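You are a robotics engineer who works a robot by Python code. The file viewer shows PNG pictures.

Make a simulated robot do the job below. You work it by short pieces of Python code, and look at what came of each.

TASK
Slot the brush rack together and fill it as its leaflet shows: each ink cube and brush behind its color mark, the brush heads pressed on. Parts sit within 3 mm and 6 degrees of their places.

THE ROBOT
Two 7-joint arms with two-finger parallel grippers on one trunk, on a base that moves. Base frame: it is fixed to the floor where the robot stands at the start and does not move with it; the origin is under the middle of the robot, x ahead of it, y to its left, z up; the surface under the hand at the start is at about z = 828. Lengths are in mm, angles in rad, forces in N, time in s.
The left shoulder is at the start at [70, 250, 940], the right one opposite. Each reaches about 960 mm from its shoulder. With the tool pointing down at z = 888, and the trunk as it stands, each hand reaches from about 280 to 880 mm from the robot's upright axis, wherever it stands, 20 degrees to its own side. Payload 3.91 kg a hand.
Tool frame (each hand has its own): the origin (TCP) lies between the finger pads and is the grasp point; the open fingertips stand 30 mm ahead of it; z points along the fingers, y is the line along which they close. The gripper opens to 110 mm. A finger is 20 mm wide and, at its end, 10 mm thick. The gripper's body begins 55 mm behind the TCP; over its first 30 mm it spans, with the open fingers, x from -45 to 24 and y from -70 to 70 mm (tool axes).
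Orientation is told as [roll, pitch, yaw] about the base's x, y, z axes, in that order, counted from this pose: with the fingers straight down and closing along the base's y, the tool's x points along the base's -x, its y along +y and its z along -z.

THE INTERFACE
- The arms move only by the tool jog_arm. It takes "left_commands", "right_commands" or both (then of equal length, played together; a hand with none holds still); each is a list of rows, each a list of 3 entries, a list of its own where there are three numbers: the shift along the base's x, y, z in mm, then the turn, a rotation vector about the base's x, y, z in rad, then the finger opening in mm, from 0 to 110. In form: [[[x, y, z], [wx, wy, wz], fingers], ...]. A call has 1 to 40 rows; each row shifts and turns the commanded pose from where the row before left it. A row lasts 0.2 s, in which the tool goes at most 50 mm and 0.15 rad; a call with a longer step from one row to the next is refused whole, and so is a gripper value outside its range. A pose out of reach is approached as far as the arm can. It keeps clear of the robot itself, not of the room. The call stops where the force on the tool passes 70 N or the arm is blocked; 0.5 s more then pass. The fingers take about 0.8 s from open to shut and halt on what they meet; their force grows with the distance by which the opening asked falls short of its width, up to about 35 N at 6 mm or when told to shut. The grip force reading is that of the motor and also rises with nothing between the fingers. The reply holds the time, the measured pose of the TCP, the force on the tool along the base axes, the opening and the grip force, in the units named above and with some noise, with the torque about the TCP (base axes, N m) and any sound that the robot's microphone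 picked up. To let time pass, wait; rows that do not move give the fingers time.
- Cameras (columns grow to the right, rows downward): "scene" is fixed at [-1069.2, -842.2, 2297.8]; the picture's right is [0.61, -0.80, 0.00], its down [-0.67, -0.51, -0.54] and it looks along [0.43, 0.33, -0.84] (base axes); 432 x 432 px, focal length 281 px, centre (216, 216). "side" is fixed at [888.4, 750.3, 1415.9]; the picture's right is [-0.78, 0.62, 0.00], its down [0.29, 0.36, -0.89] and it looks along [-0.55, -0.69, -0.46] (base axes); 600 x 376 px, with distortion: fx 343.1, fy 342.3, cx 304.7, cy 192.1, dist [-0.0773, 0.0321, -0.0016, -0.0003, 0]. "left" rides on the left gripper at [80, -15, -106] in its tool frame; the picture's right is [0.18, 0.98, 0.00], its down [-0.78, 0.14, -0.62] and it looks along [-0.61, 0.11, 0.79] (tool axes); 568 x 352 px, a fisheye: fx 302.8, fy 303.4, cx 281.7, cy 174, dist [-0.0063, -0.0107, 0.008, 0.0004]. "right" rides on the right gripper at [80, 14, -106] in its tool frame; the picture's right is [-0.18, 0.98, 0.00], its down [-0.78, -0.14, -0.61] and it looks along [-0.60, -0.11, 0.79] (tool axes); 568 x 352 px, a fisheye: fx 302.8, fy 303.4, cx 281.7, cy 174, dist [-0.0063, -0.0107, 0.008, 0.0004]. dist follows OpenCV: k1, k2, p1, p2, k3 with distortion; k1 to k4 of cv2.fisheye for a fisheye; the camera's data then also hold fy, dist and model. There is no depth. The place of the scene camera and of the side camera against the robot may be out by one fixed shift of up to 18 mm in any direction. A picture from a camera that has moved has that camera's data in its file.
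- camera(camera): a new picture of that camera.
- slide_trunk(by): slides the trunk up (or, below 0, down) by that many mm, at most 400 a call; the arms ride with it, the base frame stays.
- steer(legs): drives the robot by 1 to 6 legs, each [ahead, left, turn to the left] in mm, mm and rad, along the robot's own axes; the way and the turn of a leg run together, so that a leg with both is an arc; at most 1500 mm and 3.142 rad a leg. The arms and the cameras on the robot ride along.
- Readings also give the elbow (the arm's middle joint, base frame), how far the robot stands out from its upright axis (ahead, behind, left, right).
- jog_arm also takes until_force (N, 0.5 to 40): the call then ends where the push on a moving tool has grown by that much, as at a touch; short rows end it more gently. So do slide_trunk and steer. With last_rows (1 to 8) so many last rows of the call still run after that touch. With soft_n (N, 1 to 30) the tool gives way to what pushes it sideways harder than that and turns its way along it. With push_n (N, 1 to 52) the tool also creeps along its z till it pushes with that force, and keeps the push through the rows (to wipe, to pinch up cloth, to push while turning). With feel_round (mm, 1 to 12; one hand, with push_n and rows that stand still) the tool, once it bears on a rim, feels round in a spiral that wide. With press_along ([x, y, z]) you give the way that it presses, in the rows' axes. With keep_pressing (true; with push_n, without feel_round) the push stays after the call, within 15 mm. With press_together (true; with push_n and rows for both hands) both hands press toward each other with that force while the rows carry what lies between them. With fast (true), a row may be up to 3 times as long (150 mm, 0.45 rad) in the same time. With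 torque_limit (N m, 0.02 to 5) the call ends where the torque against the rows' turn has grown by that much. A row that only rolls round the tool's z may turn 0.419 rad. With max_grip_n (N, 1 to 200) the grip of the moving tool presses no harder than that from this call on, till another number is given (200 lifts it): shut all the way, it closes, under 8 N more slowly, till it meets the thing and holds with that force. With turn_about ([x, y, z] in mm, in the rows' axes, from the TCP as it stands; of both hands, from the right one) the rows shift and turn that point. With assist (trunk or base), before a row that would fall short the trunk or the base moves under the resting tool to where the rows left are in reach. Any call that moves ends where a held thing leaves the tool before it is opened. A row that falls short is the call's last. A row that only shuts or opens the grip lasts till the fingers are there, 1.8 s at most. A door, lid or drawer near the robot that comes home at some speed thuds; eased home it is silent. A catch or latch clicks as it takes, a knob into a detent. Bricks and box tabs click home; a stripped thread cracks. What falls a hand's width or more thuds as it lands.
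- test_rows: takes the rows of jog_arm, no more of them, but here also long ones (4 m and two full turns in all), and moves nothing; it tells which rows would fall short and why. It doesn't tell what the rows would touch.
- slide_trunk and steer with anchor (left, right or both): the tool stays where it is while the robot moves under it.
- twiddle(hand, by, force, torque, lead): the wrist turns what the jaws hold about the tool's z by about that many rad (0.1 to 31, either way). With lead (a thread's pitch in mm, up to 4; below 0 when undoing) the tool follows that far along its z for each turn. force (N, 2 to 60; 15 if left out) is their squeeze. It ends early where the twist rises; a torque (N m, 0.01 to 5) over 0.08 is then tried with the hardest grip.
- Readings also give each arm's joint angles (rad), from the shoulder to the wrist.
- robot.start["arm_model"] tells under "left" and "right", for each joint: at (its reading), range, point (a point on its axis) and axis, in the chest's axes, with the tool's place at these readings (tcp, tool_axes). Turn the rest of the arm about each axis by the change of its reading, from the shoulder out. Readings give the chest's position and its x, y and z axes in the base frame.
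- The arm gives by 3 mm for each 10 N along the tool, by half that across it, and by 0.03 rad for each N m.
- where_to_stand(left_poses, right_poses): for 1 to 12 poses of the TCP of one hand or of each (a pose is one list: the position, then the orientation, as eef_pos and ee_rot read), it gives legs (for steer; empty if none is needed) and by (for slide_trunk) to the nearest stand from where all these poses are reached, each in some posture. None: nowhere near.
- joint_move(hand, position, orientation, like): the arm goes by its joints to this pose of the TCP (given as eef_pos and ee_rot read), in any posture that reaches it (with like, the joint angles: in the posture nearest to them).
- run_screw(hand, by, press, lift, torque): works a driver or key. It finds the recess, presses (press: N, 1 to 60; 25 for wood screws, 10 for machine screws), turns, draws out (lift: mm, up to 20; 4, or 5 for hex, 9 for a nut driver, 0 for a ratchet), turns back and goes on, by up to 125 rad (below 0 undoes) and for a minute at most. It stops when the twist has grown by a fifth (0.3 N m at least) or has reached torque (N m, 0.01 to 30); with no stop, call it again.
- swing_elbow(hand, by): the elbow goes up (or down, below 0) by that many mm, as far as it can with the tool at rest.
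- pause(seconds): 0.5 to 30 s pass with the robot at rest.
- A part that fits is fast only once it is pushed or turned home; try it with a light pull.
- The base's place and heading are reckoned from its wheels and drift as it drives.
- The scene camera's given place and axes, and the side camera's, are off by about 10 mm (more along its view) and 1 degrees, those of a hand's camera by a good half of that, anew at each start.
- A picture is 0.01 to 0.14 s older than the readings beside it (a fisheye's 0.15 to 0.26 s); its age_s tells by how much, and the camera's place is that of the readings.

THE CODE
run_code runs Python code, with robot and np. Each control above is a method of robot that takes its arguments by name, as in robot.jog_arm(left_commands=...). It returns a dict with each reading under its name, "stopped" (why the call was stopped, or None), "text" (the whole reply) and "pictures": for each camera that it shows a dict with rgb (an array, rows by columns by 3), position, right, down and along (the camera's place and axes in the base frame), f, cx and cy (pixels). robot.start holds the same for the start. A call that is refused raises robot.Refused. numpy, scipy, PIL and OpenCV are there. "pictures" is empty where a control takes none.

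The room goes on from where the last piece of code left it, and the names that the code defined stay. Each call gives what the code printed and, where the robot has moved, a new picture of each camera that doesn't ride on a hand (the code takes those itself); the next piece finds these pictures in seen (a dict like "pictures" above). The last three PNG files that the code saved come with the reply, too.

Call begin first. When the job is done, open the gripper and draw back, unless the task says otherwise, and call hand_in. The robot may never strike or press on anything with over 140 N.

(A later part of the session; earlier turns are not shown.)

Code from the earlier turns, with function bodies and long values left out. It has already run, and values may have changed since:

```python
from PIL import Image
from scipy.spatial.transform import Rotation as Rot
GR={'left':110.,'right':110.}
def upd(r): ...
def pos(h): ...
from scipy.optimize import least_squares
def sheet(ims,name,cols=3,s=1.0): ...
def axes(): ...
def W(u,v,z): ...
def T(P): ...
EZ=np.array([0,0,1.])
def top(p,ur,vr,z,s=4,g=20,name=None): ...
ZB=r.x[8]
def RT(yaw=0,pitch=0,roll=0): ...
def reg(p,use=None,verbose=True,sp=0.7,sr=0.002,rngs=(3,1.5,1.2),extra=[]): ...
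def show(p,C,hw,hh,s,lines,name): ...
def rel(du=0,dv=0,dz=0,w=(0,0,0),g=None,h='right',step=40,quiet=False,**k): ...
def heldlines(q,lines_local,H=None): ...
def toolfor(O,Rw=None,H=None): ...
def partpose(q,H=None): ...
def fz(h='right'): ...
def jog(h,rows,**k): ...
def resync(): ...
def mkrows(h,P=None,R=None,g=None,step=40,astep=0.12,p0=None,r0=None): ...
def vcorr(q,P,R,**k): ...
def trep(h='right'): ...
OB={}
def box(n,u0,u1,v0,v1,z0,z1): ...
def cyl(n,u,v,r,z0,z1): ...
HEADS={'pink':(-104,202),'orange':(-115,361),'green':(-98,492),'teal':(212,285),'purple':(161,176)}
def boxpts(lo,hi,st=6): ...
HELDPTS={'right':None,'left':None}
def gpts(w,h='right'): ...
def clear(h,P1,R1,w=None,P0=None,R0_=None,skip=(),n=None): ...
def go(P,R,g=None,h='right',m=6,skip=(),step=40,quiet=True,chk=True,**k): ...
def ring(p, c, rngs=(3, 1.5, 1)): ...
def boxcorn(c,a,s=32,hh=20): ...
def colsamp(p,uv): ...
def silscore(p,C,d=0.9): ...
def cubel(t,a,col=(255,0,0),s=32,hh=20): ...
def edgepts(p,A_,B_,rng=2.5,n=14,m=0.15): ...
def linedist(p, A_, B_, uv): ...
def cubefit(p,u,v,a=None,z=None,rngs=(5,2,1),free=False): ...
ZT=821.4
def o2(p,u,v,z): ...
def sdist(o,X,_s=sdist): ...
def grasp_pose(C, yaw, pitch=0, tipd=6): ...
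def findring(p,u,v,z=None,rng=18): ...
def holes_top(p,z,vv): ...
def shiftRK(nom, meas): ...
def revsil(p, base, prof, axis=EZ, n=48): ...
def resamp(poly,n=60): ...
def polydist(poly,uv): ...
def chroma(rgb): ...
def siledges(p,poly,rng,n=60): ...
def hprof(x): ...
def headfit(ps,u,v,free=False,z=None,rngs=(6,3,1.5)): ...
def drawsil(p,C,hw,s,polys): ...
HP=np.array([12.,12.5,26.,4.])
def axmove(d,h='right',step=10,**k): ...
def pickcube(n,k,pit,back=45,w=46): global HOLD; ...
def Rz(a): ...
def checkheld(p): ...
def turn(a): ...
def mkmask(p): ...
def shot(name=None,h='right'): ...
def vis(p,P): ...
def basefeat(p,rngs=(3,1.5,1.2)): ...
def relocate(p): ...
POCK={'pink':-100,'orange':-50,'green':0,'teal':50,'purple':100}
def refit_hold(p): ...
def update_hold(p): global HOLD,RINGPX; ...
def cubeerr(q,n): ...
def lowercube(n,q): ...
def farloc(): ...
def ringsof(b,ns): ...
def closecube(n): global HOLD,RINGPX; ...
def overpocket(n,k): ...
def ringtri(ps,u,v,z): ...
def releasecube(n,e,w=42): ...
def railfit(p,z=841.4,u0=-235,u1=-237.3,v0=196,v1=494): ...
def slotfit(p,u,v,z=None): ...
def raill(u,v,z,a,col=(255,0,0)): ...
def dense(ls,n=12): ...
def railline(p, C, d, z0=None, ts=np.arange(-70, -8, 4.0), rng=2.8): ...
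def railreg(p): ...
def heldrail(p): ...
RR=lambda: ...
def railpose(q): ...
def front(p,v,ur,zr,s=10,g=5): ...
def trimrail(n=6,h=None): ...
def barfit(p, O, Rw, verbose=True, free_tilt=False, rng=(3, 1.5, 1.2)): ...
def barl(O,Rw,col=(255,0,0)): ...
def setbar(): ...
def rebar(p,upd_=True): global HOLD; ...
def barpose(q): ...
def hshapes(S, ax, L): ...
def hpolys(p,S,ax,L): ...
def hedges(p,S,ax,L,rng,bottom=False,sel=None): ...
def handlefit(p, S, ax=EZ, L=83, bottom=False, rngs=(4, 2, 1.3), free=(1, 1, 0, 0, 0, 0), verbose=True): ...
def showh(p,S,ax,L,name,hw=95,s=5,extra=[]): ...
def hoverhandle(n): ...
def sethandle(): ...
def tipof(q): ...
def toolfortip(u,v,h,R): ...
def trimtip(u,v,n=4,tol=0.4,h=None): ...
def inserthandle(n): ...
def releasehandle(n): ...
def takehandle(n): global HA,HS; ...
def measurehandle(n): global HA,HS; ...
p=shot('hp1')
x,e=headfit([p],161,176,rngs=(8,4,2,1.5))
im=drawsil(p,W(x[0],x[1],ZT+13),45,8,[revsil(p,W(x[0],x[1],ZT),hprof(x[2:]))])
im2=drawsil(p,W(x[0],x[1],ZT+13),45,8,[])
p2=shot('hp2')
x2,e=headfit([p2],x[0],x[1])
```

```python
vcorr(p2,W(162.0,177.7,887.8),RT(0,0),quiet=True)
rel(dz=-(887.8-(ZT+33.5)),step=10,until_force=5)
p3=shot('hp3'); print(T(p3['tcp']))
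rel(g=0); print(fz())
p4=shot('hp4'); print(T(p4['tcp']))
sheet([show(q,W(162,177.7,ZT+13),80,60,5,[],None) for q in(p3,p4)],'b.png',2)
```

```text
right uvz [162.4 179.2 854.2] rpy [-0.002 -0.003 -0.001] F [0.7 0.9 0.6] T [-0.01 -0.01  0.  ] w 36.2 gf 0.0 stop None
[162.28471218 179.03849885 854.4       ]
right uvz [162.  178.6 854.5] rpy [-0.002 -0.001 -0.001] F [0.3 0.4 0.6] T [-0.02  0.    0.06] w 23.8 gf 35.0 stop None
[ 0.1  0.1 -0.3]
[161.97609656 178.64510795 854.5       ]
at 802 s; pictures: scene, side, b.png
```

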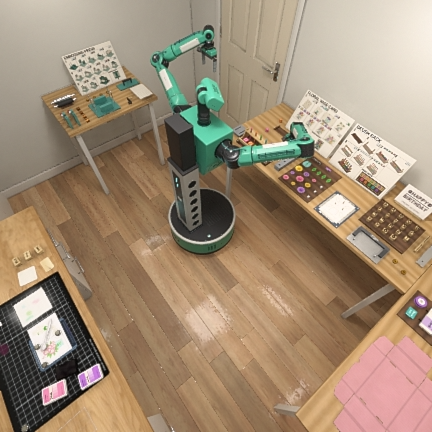

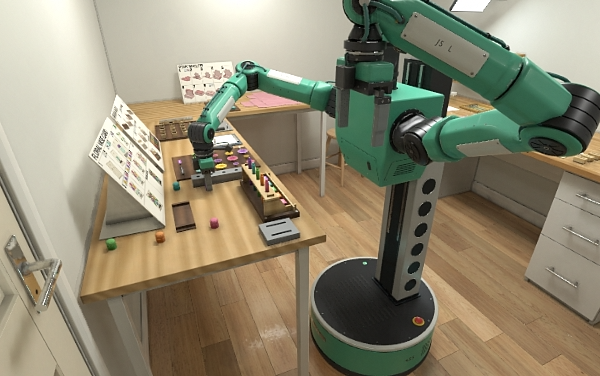

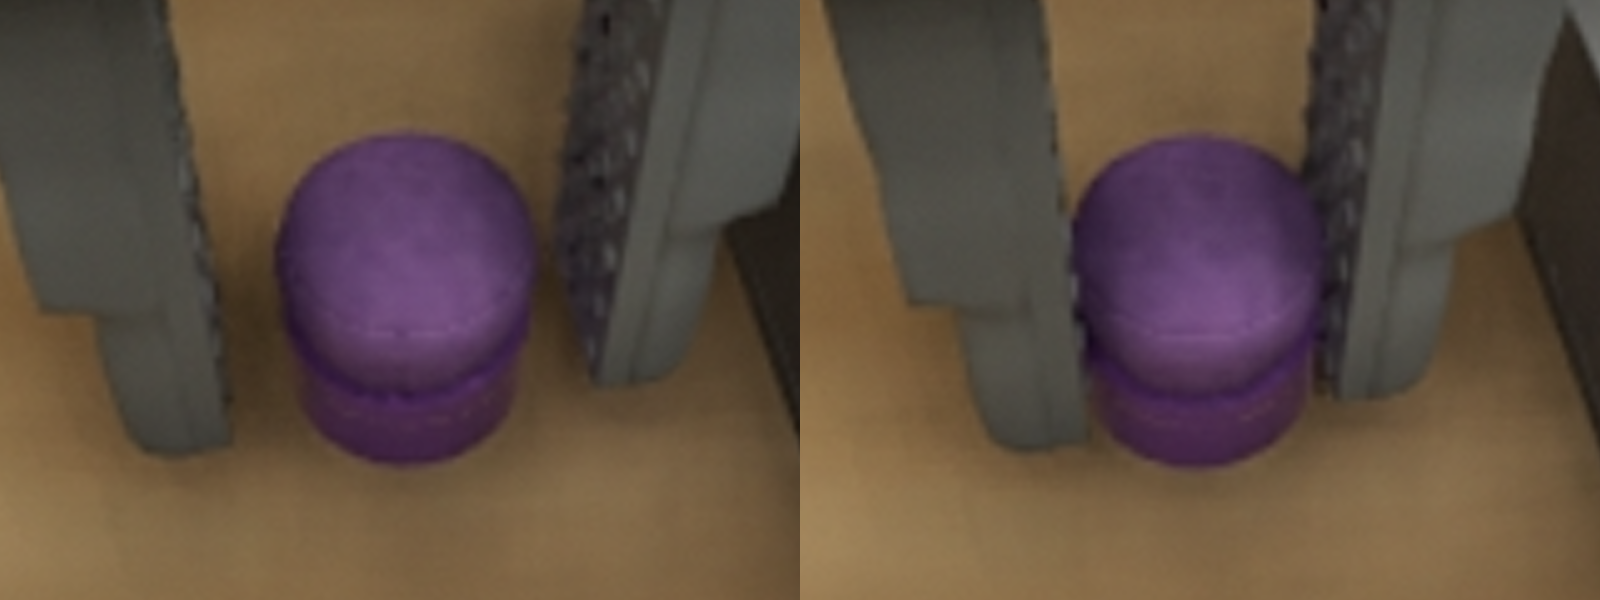

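```python
def heldfit(p,B,ax,free=(1,1,0,0),rngs=(4,2,1.3),verbose=True,prof=None):
    # B, ax in tool frame; params: shift x,y,z, lean about y
    free=np.array(free,bool); M=mkmask(dict(p,held=None)); prof=hprof(HP) if prof is None else prof
    def pose(y):
        x=np.zeros(4); x[free]=y; return B+x[:3],Rot.from_rotvec([0,x[3],0]).as_matrix()@ax
    def sil(y):
        b,a=pose(y); return revsil(p,p['tcp']+p['R']@b,prof,p['R']@a)
    y=np.zeros(free.sum())
    for rng in rngs:
        poly=sil(y); Q,N=resamp(poly,90); E=siledges(p,poly,rng,90); ok=np.abs(N[:,1])>0.35
        def res(y): return np.r_[polydist(sil(y),E[ok]),y*0.01]
        r=least_squares(res,y+1e-3,loss='cauchy',f_scale=0.4,x_scale=np.array([1,1,1,.01])[free]); y=r.x
    if verbose: print('held',np.round(y,3),'B',np.round(pose(y)[0],2),'med',round(float(np.median(np.abs(r.fun))),2))
    return pose(y)
def heldsil(p,B,ax): return revsil(p,p['tcp']+p['R']@B,hprof(HP),p['R']@ax)
B0=p4['R'].T@(W(162.1,177.7,ZT)-p4['tcp']); A0=np.array([0,0,-1.])
print(B0)
B,A=heldfit(p4,B0,A0); heldfit(p4,B0,A0,(1,1,1,0))
HELDPTS['right']=boxpts((-13,-13,5),(13,13,37),5)
del OB['head_purple']
rel(dz=45,step=15); upd(robot.pause(seconds=0.5))
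p5=shot('hp5'); heldfit(p5,B,A); heldfit(p5,B,A,(0,1,1,0));heldfit(p5,B,A,(1,1,1,0))
sheet([drawsil(q,q['tcp']+q['R']@(B+13*A),60,6,[heldsil(q,B,A)]) for q in(p4,p5)],'b.png',2)
```

```text
[ 0.97809264 -0.05857792 33.09922181]
held [-0.157  0.348] B [ 0.82  0.29 33.1 ] med 0.11
held [ 0.092  0.391 -0.391] B [ 1.07  0.33 32.71] med 0.1
right uvz [162.  179.4 900.9] rpy [-0.002 -0.001 -0.001] F [-0.2 -0.7 -0.9] T [-0.   -0.02  0.  ] w 23.8 gf 35.1 stop None
held [ 0.089 -0.079] B [ 0.91  0.21 33.1 ] med 0.11
held [-0.081  0.057] B [ 0.82  0.21 33.16] med 0.11
held [ 0.466 -0.024 -0.644] B [ 1.29  0.27 32.46] med 0.09
at 805 s; pictures: scene, side, b.png
```

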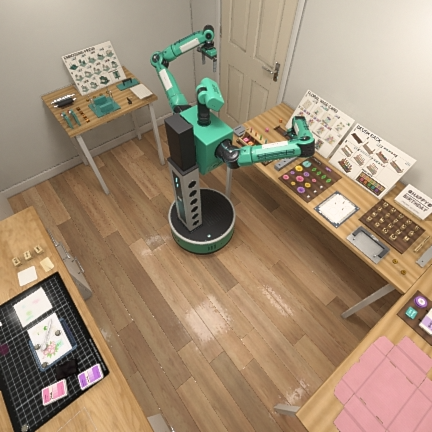

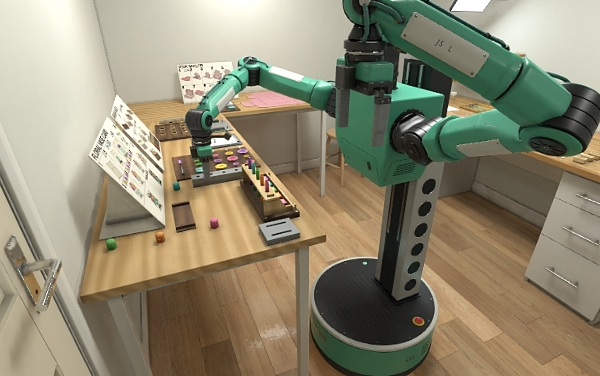

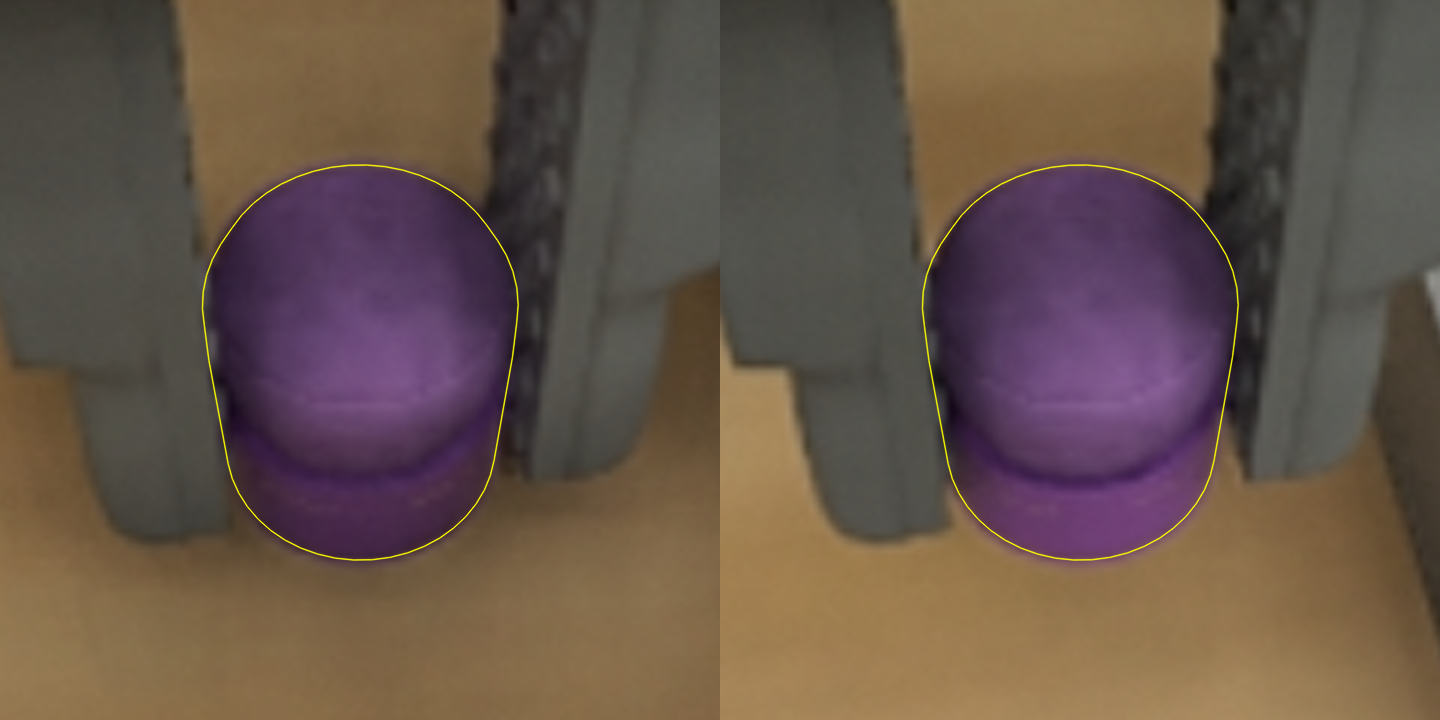

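```python
B=np.array([0.9,0.25,33.1]); ZP=ZB+108
go(W(162,170,1005),RT(0,0),step=25)
go(W(101,52,1005),RT(0,0),step=25)
go(W(101,50,ZP+33+12),RT(0,0),step=15)
upd(robot.pause(seconds=0.5))
q=reg(shot('hp6')); heldfit(q,B,A); 
S,ax,L=handlefit(q,W(101,28.5,ZB+100),EZ,34); print(T(S))
sheet([drawsil(q,S+5*EZ,60,6,[heldsil(q,B,A)]+hpolys(q,S,ax,L)),drawsil(q,S+5*EZ,60,6,[])],'b.png',2)
Image.fromarray(q['rgb'][::-1,::-1]).resize((1136,704),Image.LANCZOS).save('r.png')
```

```text
feat []
held [-0.06   0.005] B [ 0.84  0.25 33.1 ] med 0.15
fit [-0.601  1.769 -0.323] n [18, 7] med 0.1
[ 99.23198729  29.1023586  939.32574448]
at 810 s; pictures: scene, side, b.png, r.png
```

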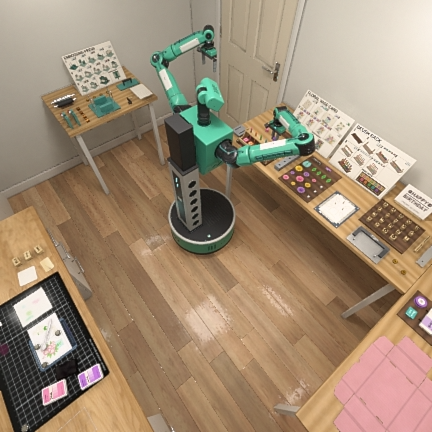

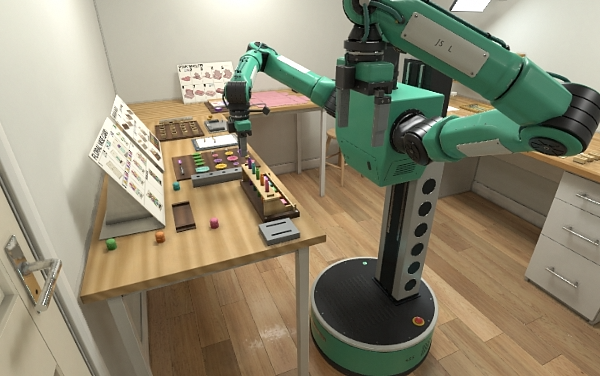

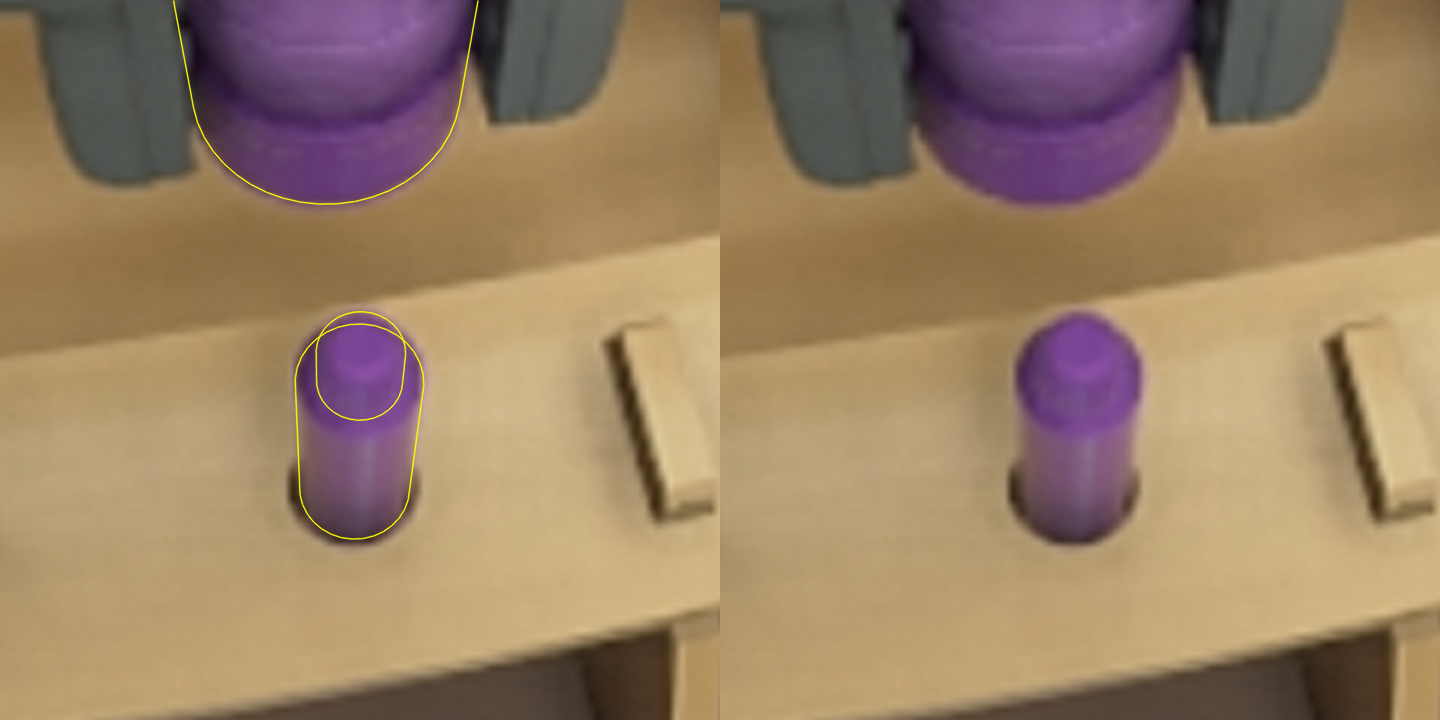

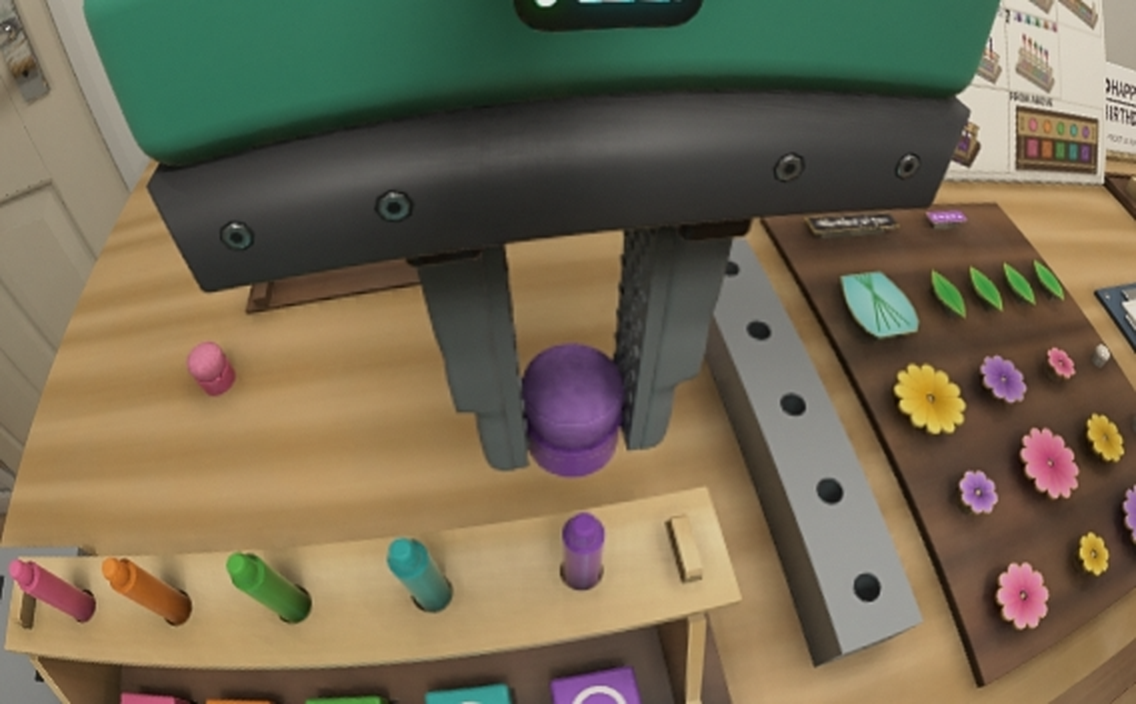

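```python
ON={}
def marks(q,names=None,verbose=True):
    out={}
    for n,u in POCK.items():
        if names is not None and n not in names: continue
        if abs(u-T(q['tcp'])[0])>115: continue
        try:
            if n in ON:
                x,e=headfit([q],u,28.3,z=ZB+100); out[n]=x[:2]
            else:
                S,ax,L=handlefit(q,W(u,28.3,ZB+100),EZ,34,verbose=False,rngs=(5,3,1.5,1.2)); out[n]=T(S)[:2]
        except Exception as e: print(n,'fail',e)
    if verbose: print({n:np.round(v,2).tolist() for n,v in out.items()})
    return out
def headat(q,B): return T(q['tcp']+q['R']@B)
m1=marks(q); hb=headat(q,B); print('head',hb, 'tool axis',T(q['tcp']+q['R'][:,2]*100)-T(q['tcp']))
tg=m1['purple']
rel(tg[0]-hb[0],tg[1]-hb[1],0,step=10,quiet=True); rel(dz=ZP+5-hb[2],step=5,until_force=3); upd(robot.pause(seconds=0.5))
q2=shot('hp7'); heldfit(q2,B,A); m2=marks(q2,['teal','green']); reg(q2)
off=np.mean([m2[n]-m1[n] for n in m2],0); hb=headat(q2,B); print('off',off,'head-peg',hb[:2]-(tg+off),hb[2]-ZP)
S=W(*(tg+off),ZB+100)
sheet([drawsil(q2,S+5*EZ,60,6,[heldsil(q2,B,A)]+hpolys(q2,S,EZ,34)),drawsil(q2,S+5*EZ,60,6,[])],'b.png',2)
```

```text
{'green': [-1.33, 29.27], 'teal': [49.61, 29.35], 'purple': [99.24, 29.13]}
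head [ 99.88956424  49.97649796 958.89868275] tool axis [  0.20009213   0.09981504 -99.99975   ]
right uvz [100.8  29.7 985.2] rpy [-0.002 -0.001 -0.003] F [ 0.7  0.3 -0.2] T [ 0.01 -0.01  0.02] w 23.8 gf 34.7 stop None
held [0.014 0.036] B [ 0.91  0.29 33.1 ] med 0.14
{'green': [-0.51, 29.43], 'teal': [50.51, 29.51]}
feat [('r_purple', [0.3, 1.4])]
true tcp [100.64  28.66 985.24] d [-0.21 -1.17 -0.16] [ 0.0005  0.0008 -0.0001] rms px 0.03
off [0.8615129  0.16191425] head-peg [ 0.55833772 -0.33368357] 4.970001855817827
at 812 s; pictures: scene, side, b.png
```

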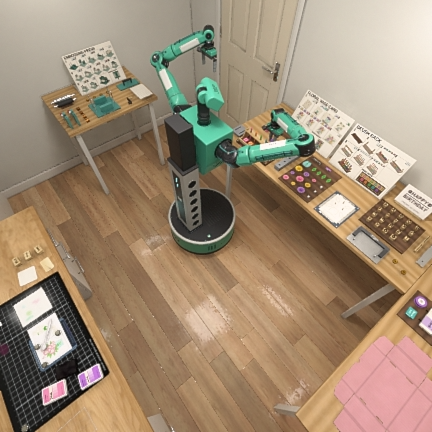

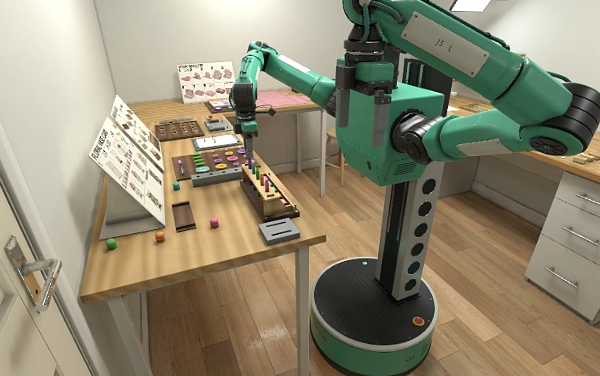

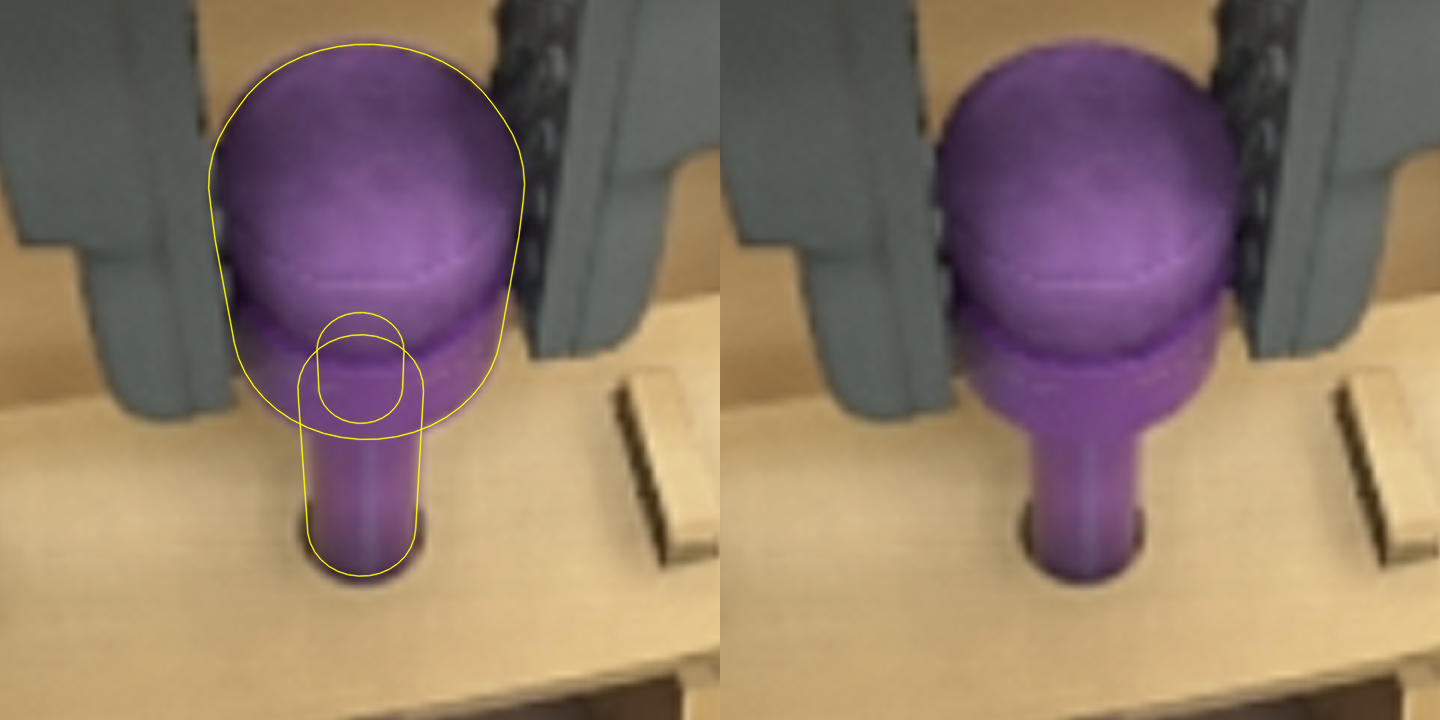

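```python
rel(-0.5,0.3,0,quiet=True)
r=rel(dz=-14,step=1.5,until_force=4); print(fz(),'bottom above shoulder',pos('right')[2]-33.1-(ZB+100))
q3=shot('hp8'); heldfit(q3,B,A,(0,1,1,0))
sheet([drawsil(q3,S+5*EZ,60,6,[heldsil(q3,B,A)]),drawsil(q3,S+5*EZ,60,6,[])],'b.png',2)
```

```text
right uvz [ 99.   27.9 978.9] rpy [-0.002 -0.003 -0.001] F [ 0.2 -1.1  0.5] T [ 0.02 -0.01  0.01] w 23.8 gf 34.8 stop stopped in row 7 (right hand): the force on the tool changed by as much as was asked; the 
[ 0.2 -0.2 -0.1] bottom above shoulder 6.77131910514106
held [ 0.068 -0.009] B [ 0.9   0.32 33.09] med 0.14
at 815 s; pictures: scene, side, b.png
```

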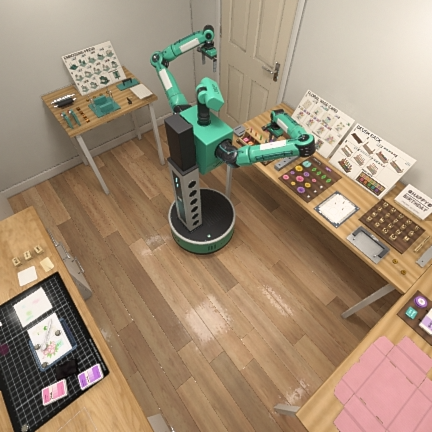

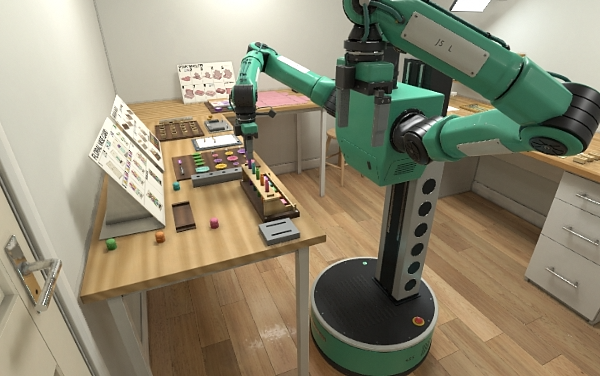

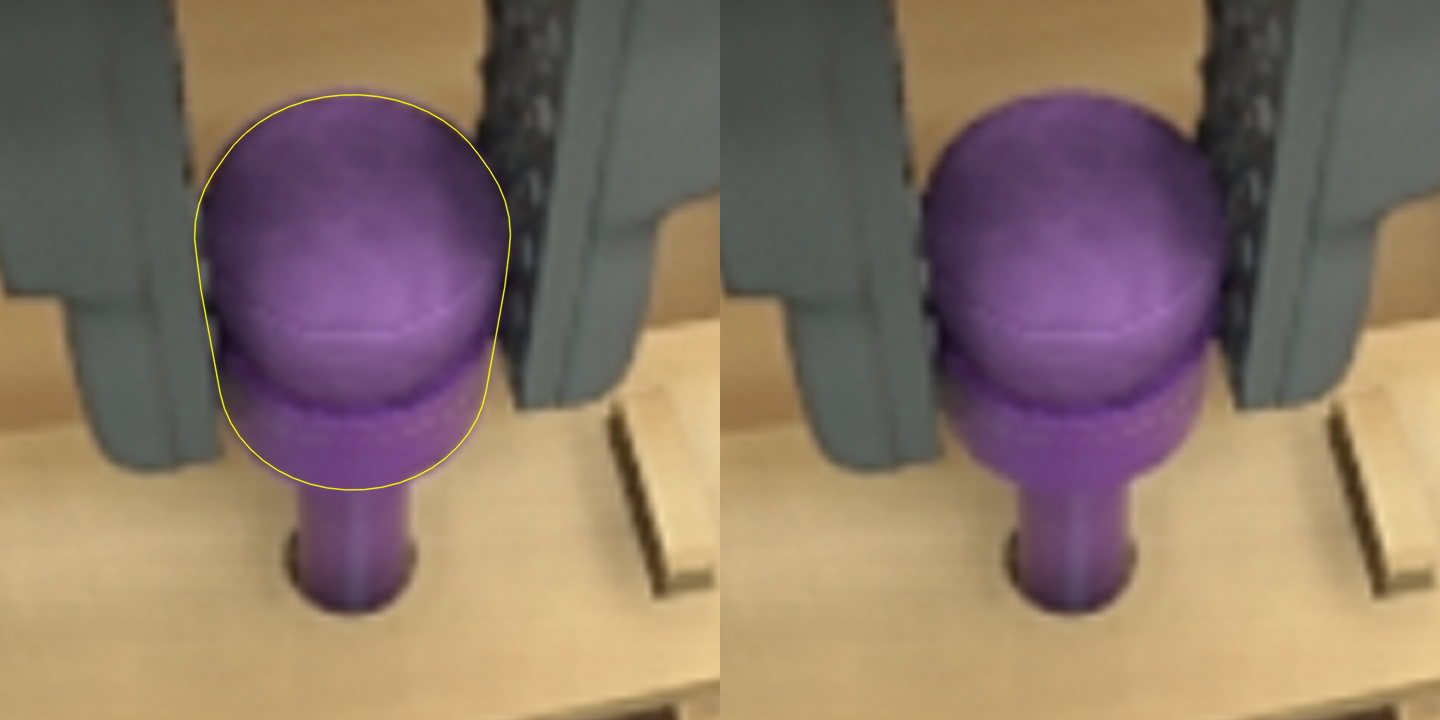

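```python
def raw(du=0,dv=0,dz=0,g=None,h='right',still=2,**k):
    U,V=axes(); d=du*U+dv*V+dz*EZ; g=GR[h] if g is None else g
    r=upd(getattr(robot,'jog_arm')(**{h+'_commands':[[d.tolist(),[0,0,0],float(g)]]+[[[0,0,0],[0,0,0],float(g)]]*still},**k)); GR[h]=g; resync(); return r
def snd(r): return [l for l in r['text'].split('\n') if any(w in l.lower() for w in('click','sound','heard','thud','crack','snap'))]
def pstep(dz,Bz=33.1):
    r=raw(dz=dz); F=fz(); print(dz,'F',F,'gap',round(pos('right')[2]-Bz-(ZB+100),2),'uv',np.round(T(pos('right'))[:2],1),snd(r),r['stopped']); return F
for i in range(8):
    F=pstep(-1)
    if F[2]>16: break
q3=shot('hp8'); heldfit(q3,B,A,(0,1,1,0))
sheet([drawsil(q3,S+5*EZ,60,6,[heldsil(q3,B,A)]),drawsil(q3,S+5*EZ,60,6,[])],'b.png',2)
```

```text
-1 F [-0.2 -0.2  1.5] gap 6.27 uv [99.  28.3] [] None
-1 F [-0.  -0.1  4.2] gap 6.17 uv [98.5 27.9] [] None
-1 F [-0.1 -0.2  5.5] gap 6.37 uv [99.4 29.5] [] None
-1 F [-0.1 -0.   6.1] gap 4.67 uv [98.7 30. ] [] None
-1 F [ 0.1 -0.3  6.7] gap 5.87 uv [99.9 29.6] [] None
-1 F [-0.1 -0.1  6.2] gap 4.17 uv [98.7 29.2] [] None
-1 F [ 0.1 -0.4  5.8] gap 2.07 uv [98.7 29.3] ['heard: snap'] None
-1 F [0.1 0.2 5.7] gap 2.27 uv [98.8 29.3] [] None
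held [ 0.058 -0.046] B [ 0.9   0.31 33.05] med 0.19
at 826 s; pictures: scene, side, b.png
```

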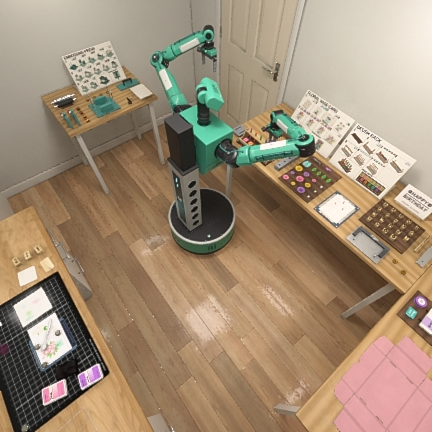

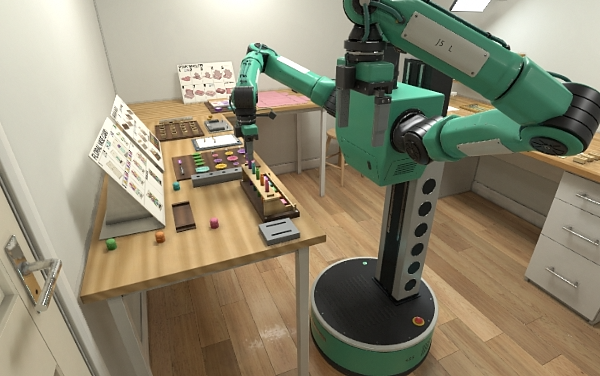

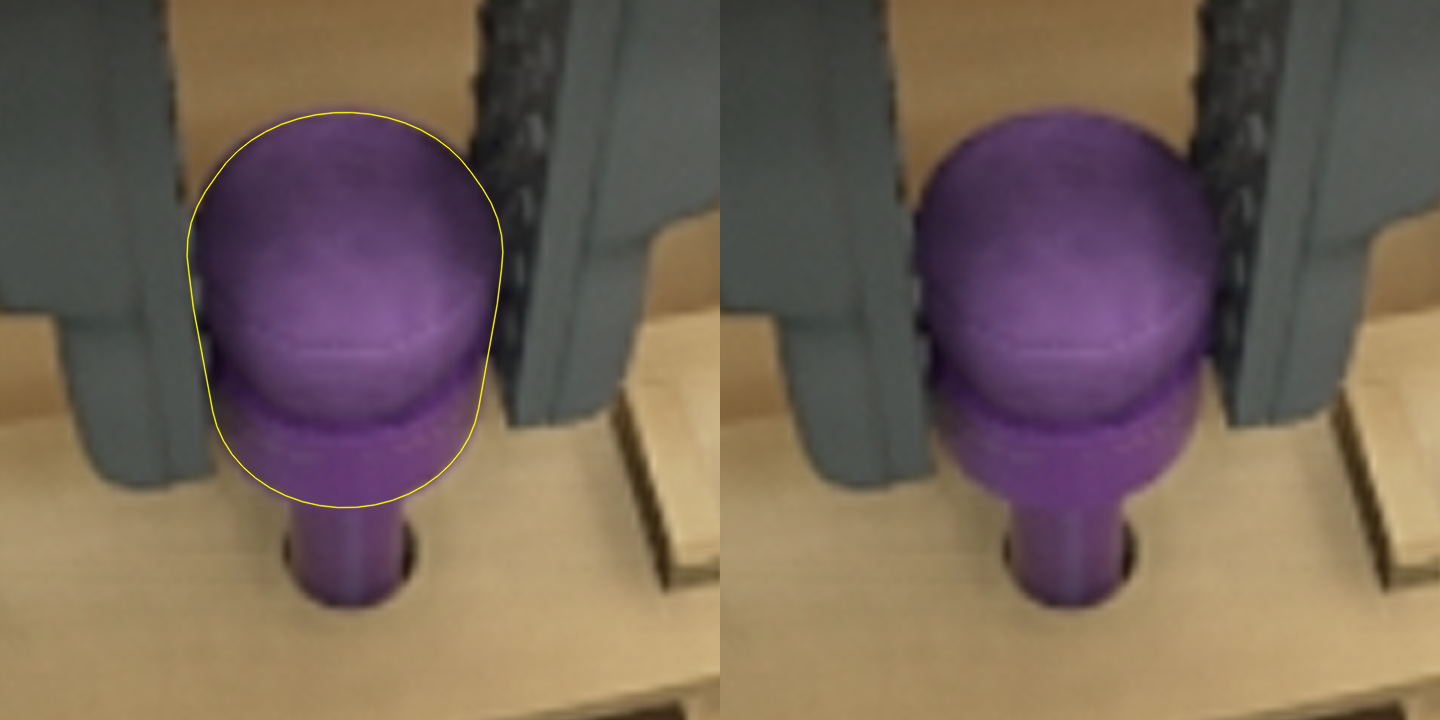

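```python
for i in range(8):
    F=pstep(-1)
    if F[2]>16: break
q3=shot('hp8'); heldfit(q3,B,A,(0,1,1,0))
sheet([drawsil(q3,S+5*EZ,60,6,[heldsil(q3,B,A)]),drawsil(q3,S+5*EZ,60,6,[])],'b.png',2)
```

```text
-1 F [-0.4 -0.1  7.1] gap 1.37 uv [98.6 29. ] [] None
-1 F [ 0.1 -0.3  9.5] gap 1.37 uv [98.2 29.3] [] None
-1 F [ 0.1 -0.4 11.4] gap 0.77 uv [98.8 28.3] [] None
-1 F [ 0.1  0.2 14.6] gap 1.57 uv [98.8 29.2] [] None
-1 F [ 0.2 -0.  16.4] gap 1.57 uv [98.7 29.2] [] None
held [ 0.063 -0.038] B [ 0.9   0.31 33.06] med 0.13
at 832 s; pictures: scene, side, b.png
```

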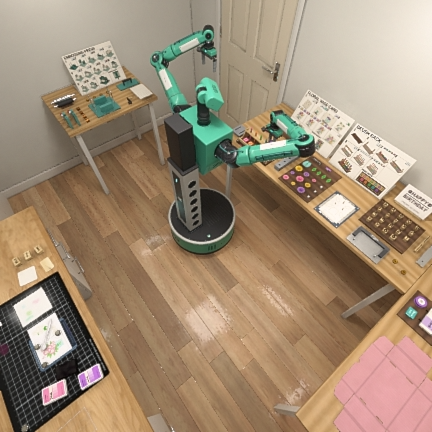

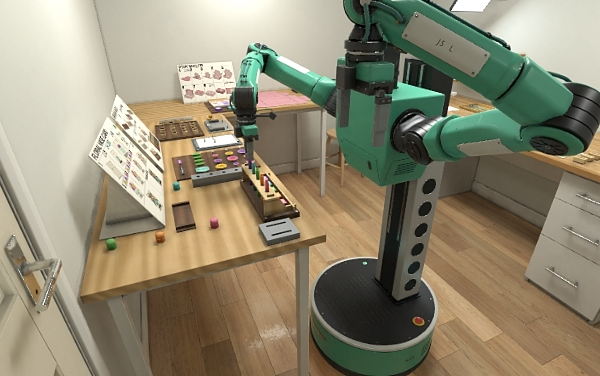

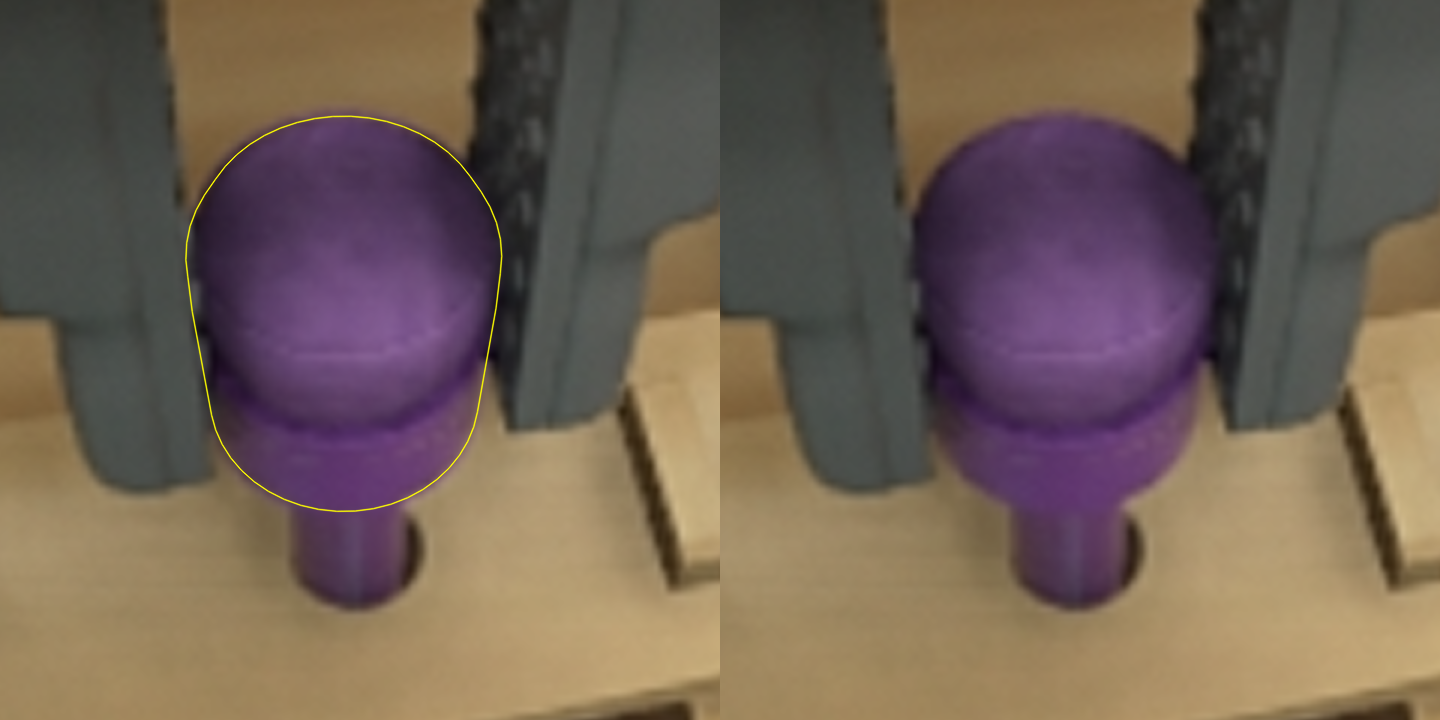

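```python
for i in range(2): F=pstep(-1)
F=pstep(4.5); 
F=pstep(2)
raw(du=1.3); print(fz())
q3=shot('hp9'); heldfit(q3,B,A,(0,1,1,0))
sheet([drawsil(q3,S+5*EZ,60,6,[heldsil(q3,B,A)]),drawsil(q3,S+5*EZ,60,6,[])],'b.png',2)
```

```text
-1 F [-0.1  0.2 16.5] gap 1.57 uv [98.7 29.2] [] None
-1 F [-0.1  0.1 18.5] gap 1.57 uv [98.6 29.1] [] None
4.5 F [-0.2  0.1  9. ] gap 1.67 uv [99.1 28.9] [] None
2 F [0.3 0.  4.6] gap 1.57 uv [98.2 28.6] [] None
[-0.   0.2  4.6]
held [ 0.05  -0.083] B [ 0.9   0.3  33.02] med 0.14
at 839 s; pictures: scene, side, b.png
```

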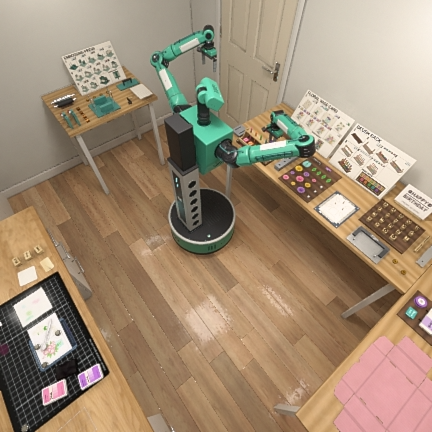

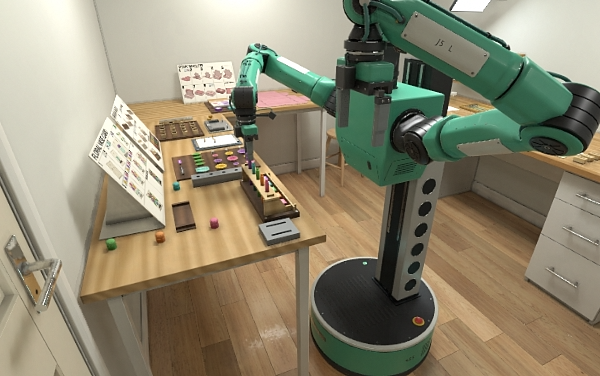

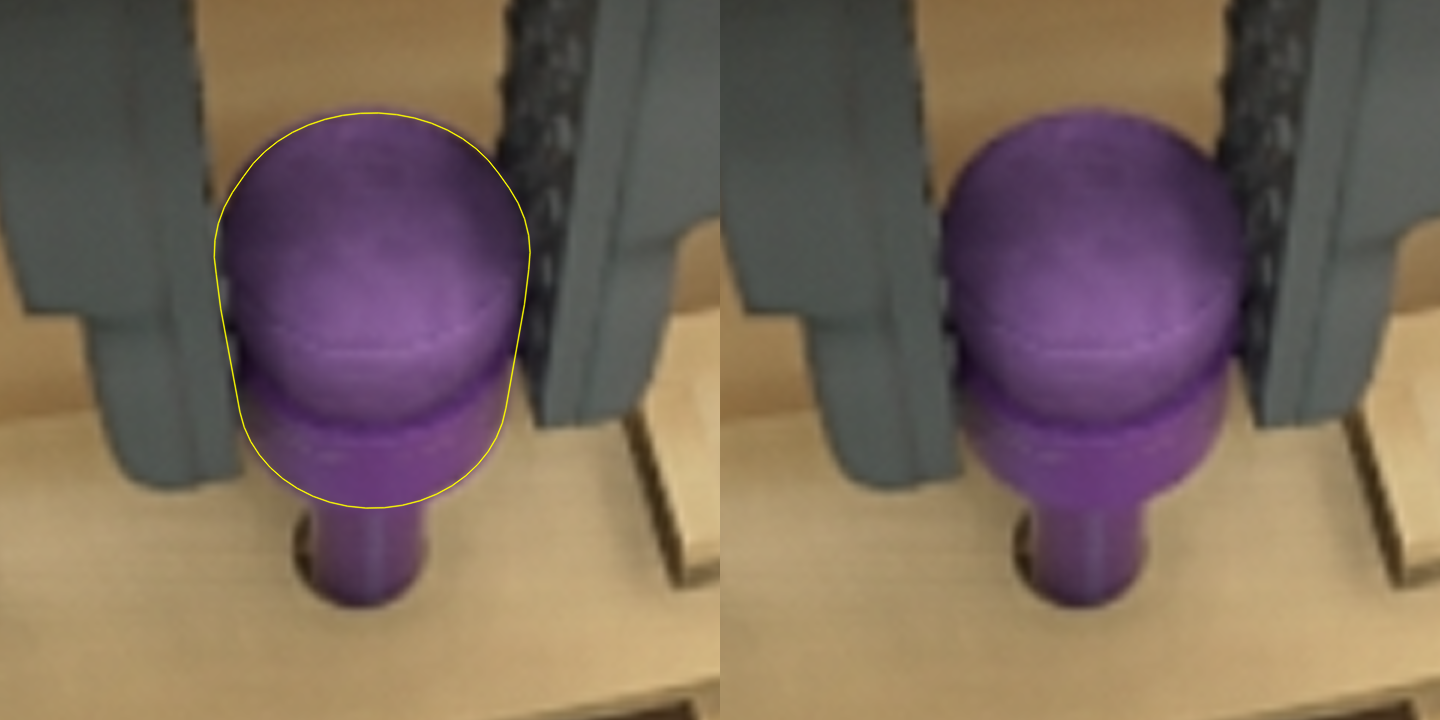

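```python
raw(du=-0.5,dz=1.8); print(fz(),T(pos('right')))
rel(g=36); HELDPTS['right']=None; upd(robot.pause(seconds=0.5))
qa=shot('hp10')
rel(dz=45,step=15); ON['purple']=1; cyl('rhead_purple',100,28,13.5,ZB+100,ZB+128)
go(W(100,-20,1020),RT(0,-0.1),g=70)
go(W(75,-50,1000),RT(0,-0.3),g=100); upd(robot.pause(seconds=0.5))
qb=reg(shot('hp11'))
for z in (ZB+100,ZB+101,ZB+102): print(z-ZB,headfit([qb],100,28.3,z=z))
sheet([drawsil(qa,S+5*EZ,60,6,[]),drawsil(qb,W(100,28,ZB+100),60,6,[])],'b.png',2)
Image.fromarray(qb['rgb'][::-1,::-1]).resize((1136,704),Image.LANCZOS).save('r.png')
```

```text
[-0.7  0.2  0.1] [101.43953837  29.15646249 974.8       ]
right uvz [100.9  28.8 974.2] rpy [-0.002 -0.002 -0.002] F [-0.   0.5 -0.1] T [ 0.01 -0.02 -0.05] w 35.7 gf 0.1 stop None
right uvz [ 101.9   28.7 1019. ] rpy [-0.002 -0.002 -0.004] F [-0.2  0.3 -1.1] T [ 0.02 -0.01  0.02] w 35.7 gf 0.2 stop None
feat [('r_purple', [-1.3, 1.5]), ('r_teal', [-1.3, 1.4]), ('r_orange', [-1.4, 1.1]), ('r_pink', [-1.6, 1.0]), ('r_green', [-1.4, 1.2])]
true tcp [ 75.44 -50.77 999.69] d [ 1.17 -0.99 -0.31] [-0.0001  0.001  -0.0018] rms px 0.05
100.0 (array([100.41,  29.45,  12.  ,  12.14,  26.04,   3.99]), 0.28)
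101.0 (array([100.11,  28.05,  11.99,  11.99,  26.02,   3.99]), 0.21)
102.0 (array([99.82, 26.63, 11.96, 11.85, 26.01,  3.99]), 0.21)
at 846 s; pictures: scene, side, b.png, r.png
```

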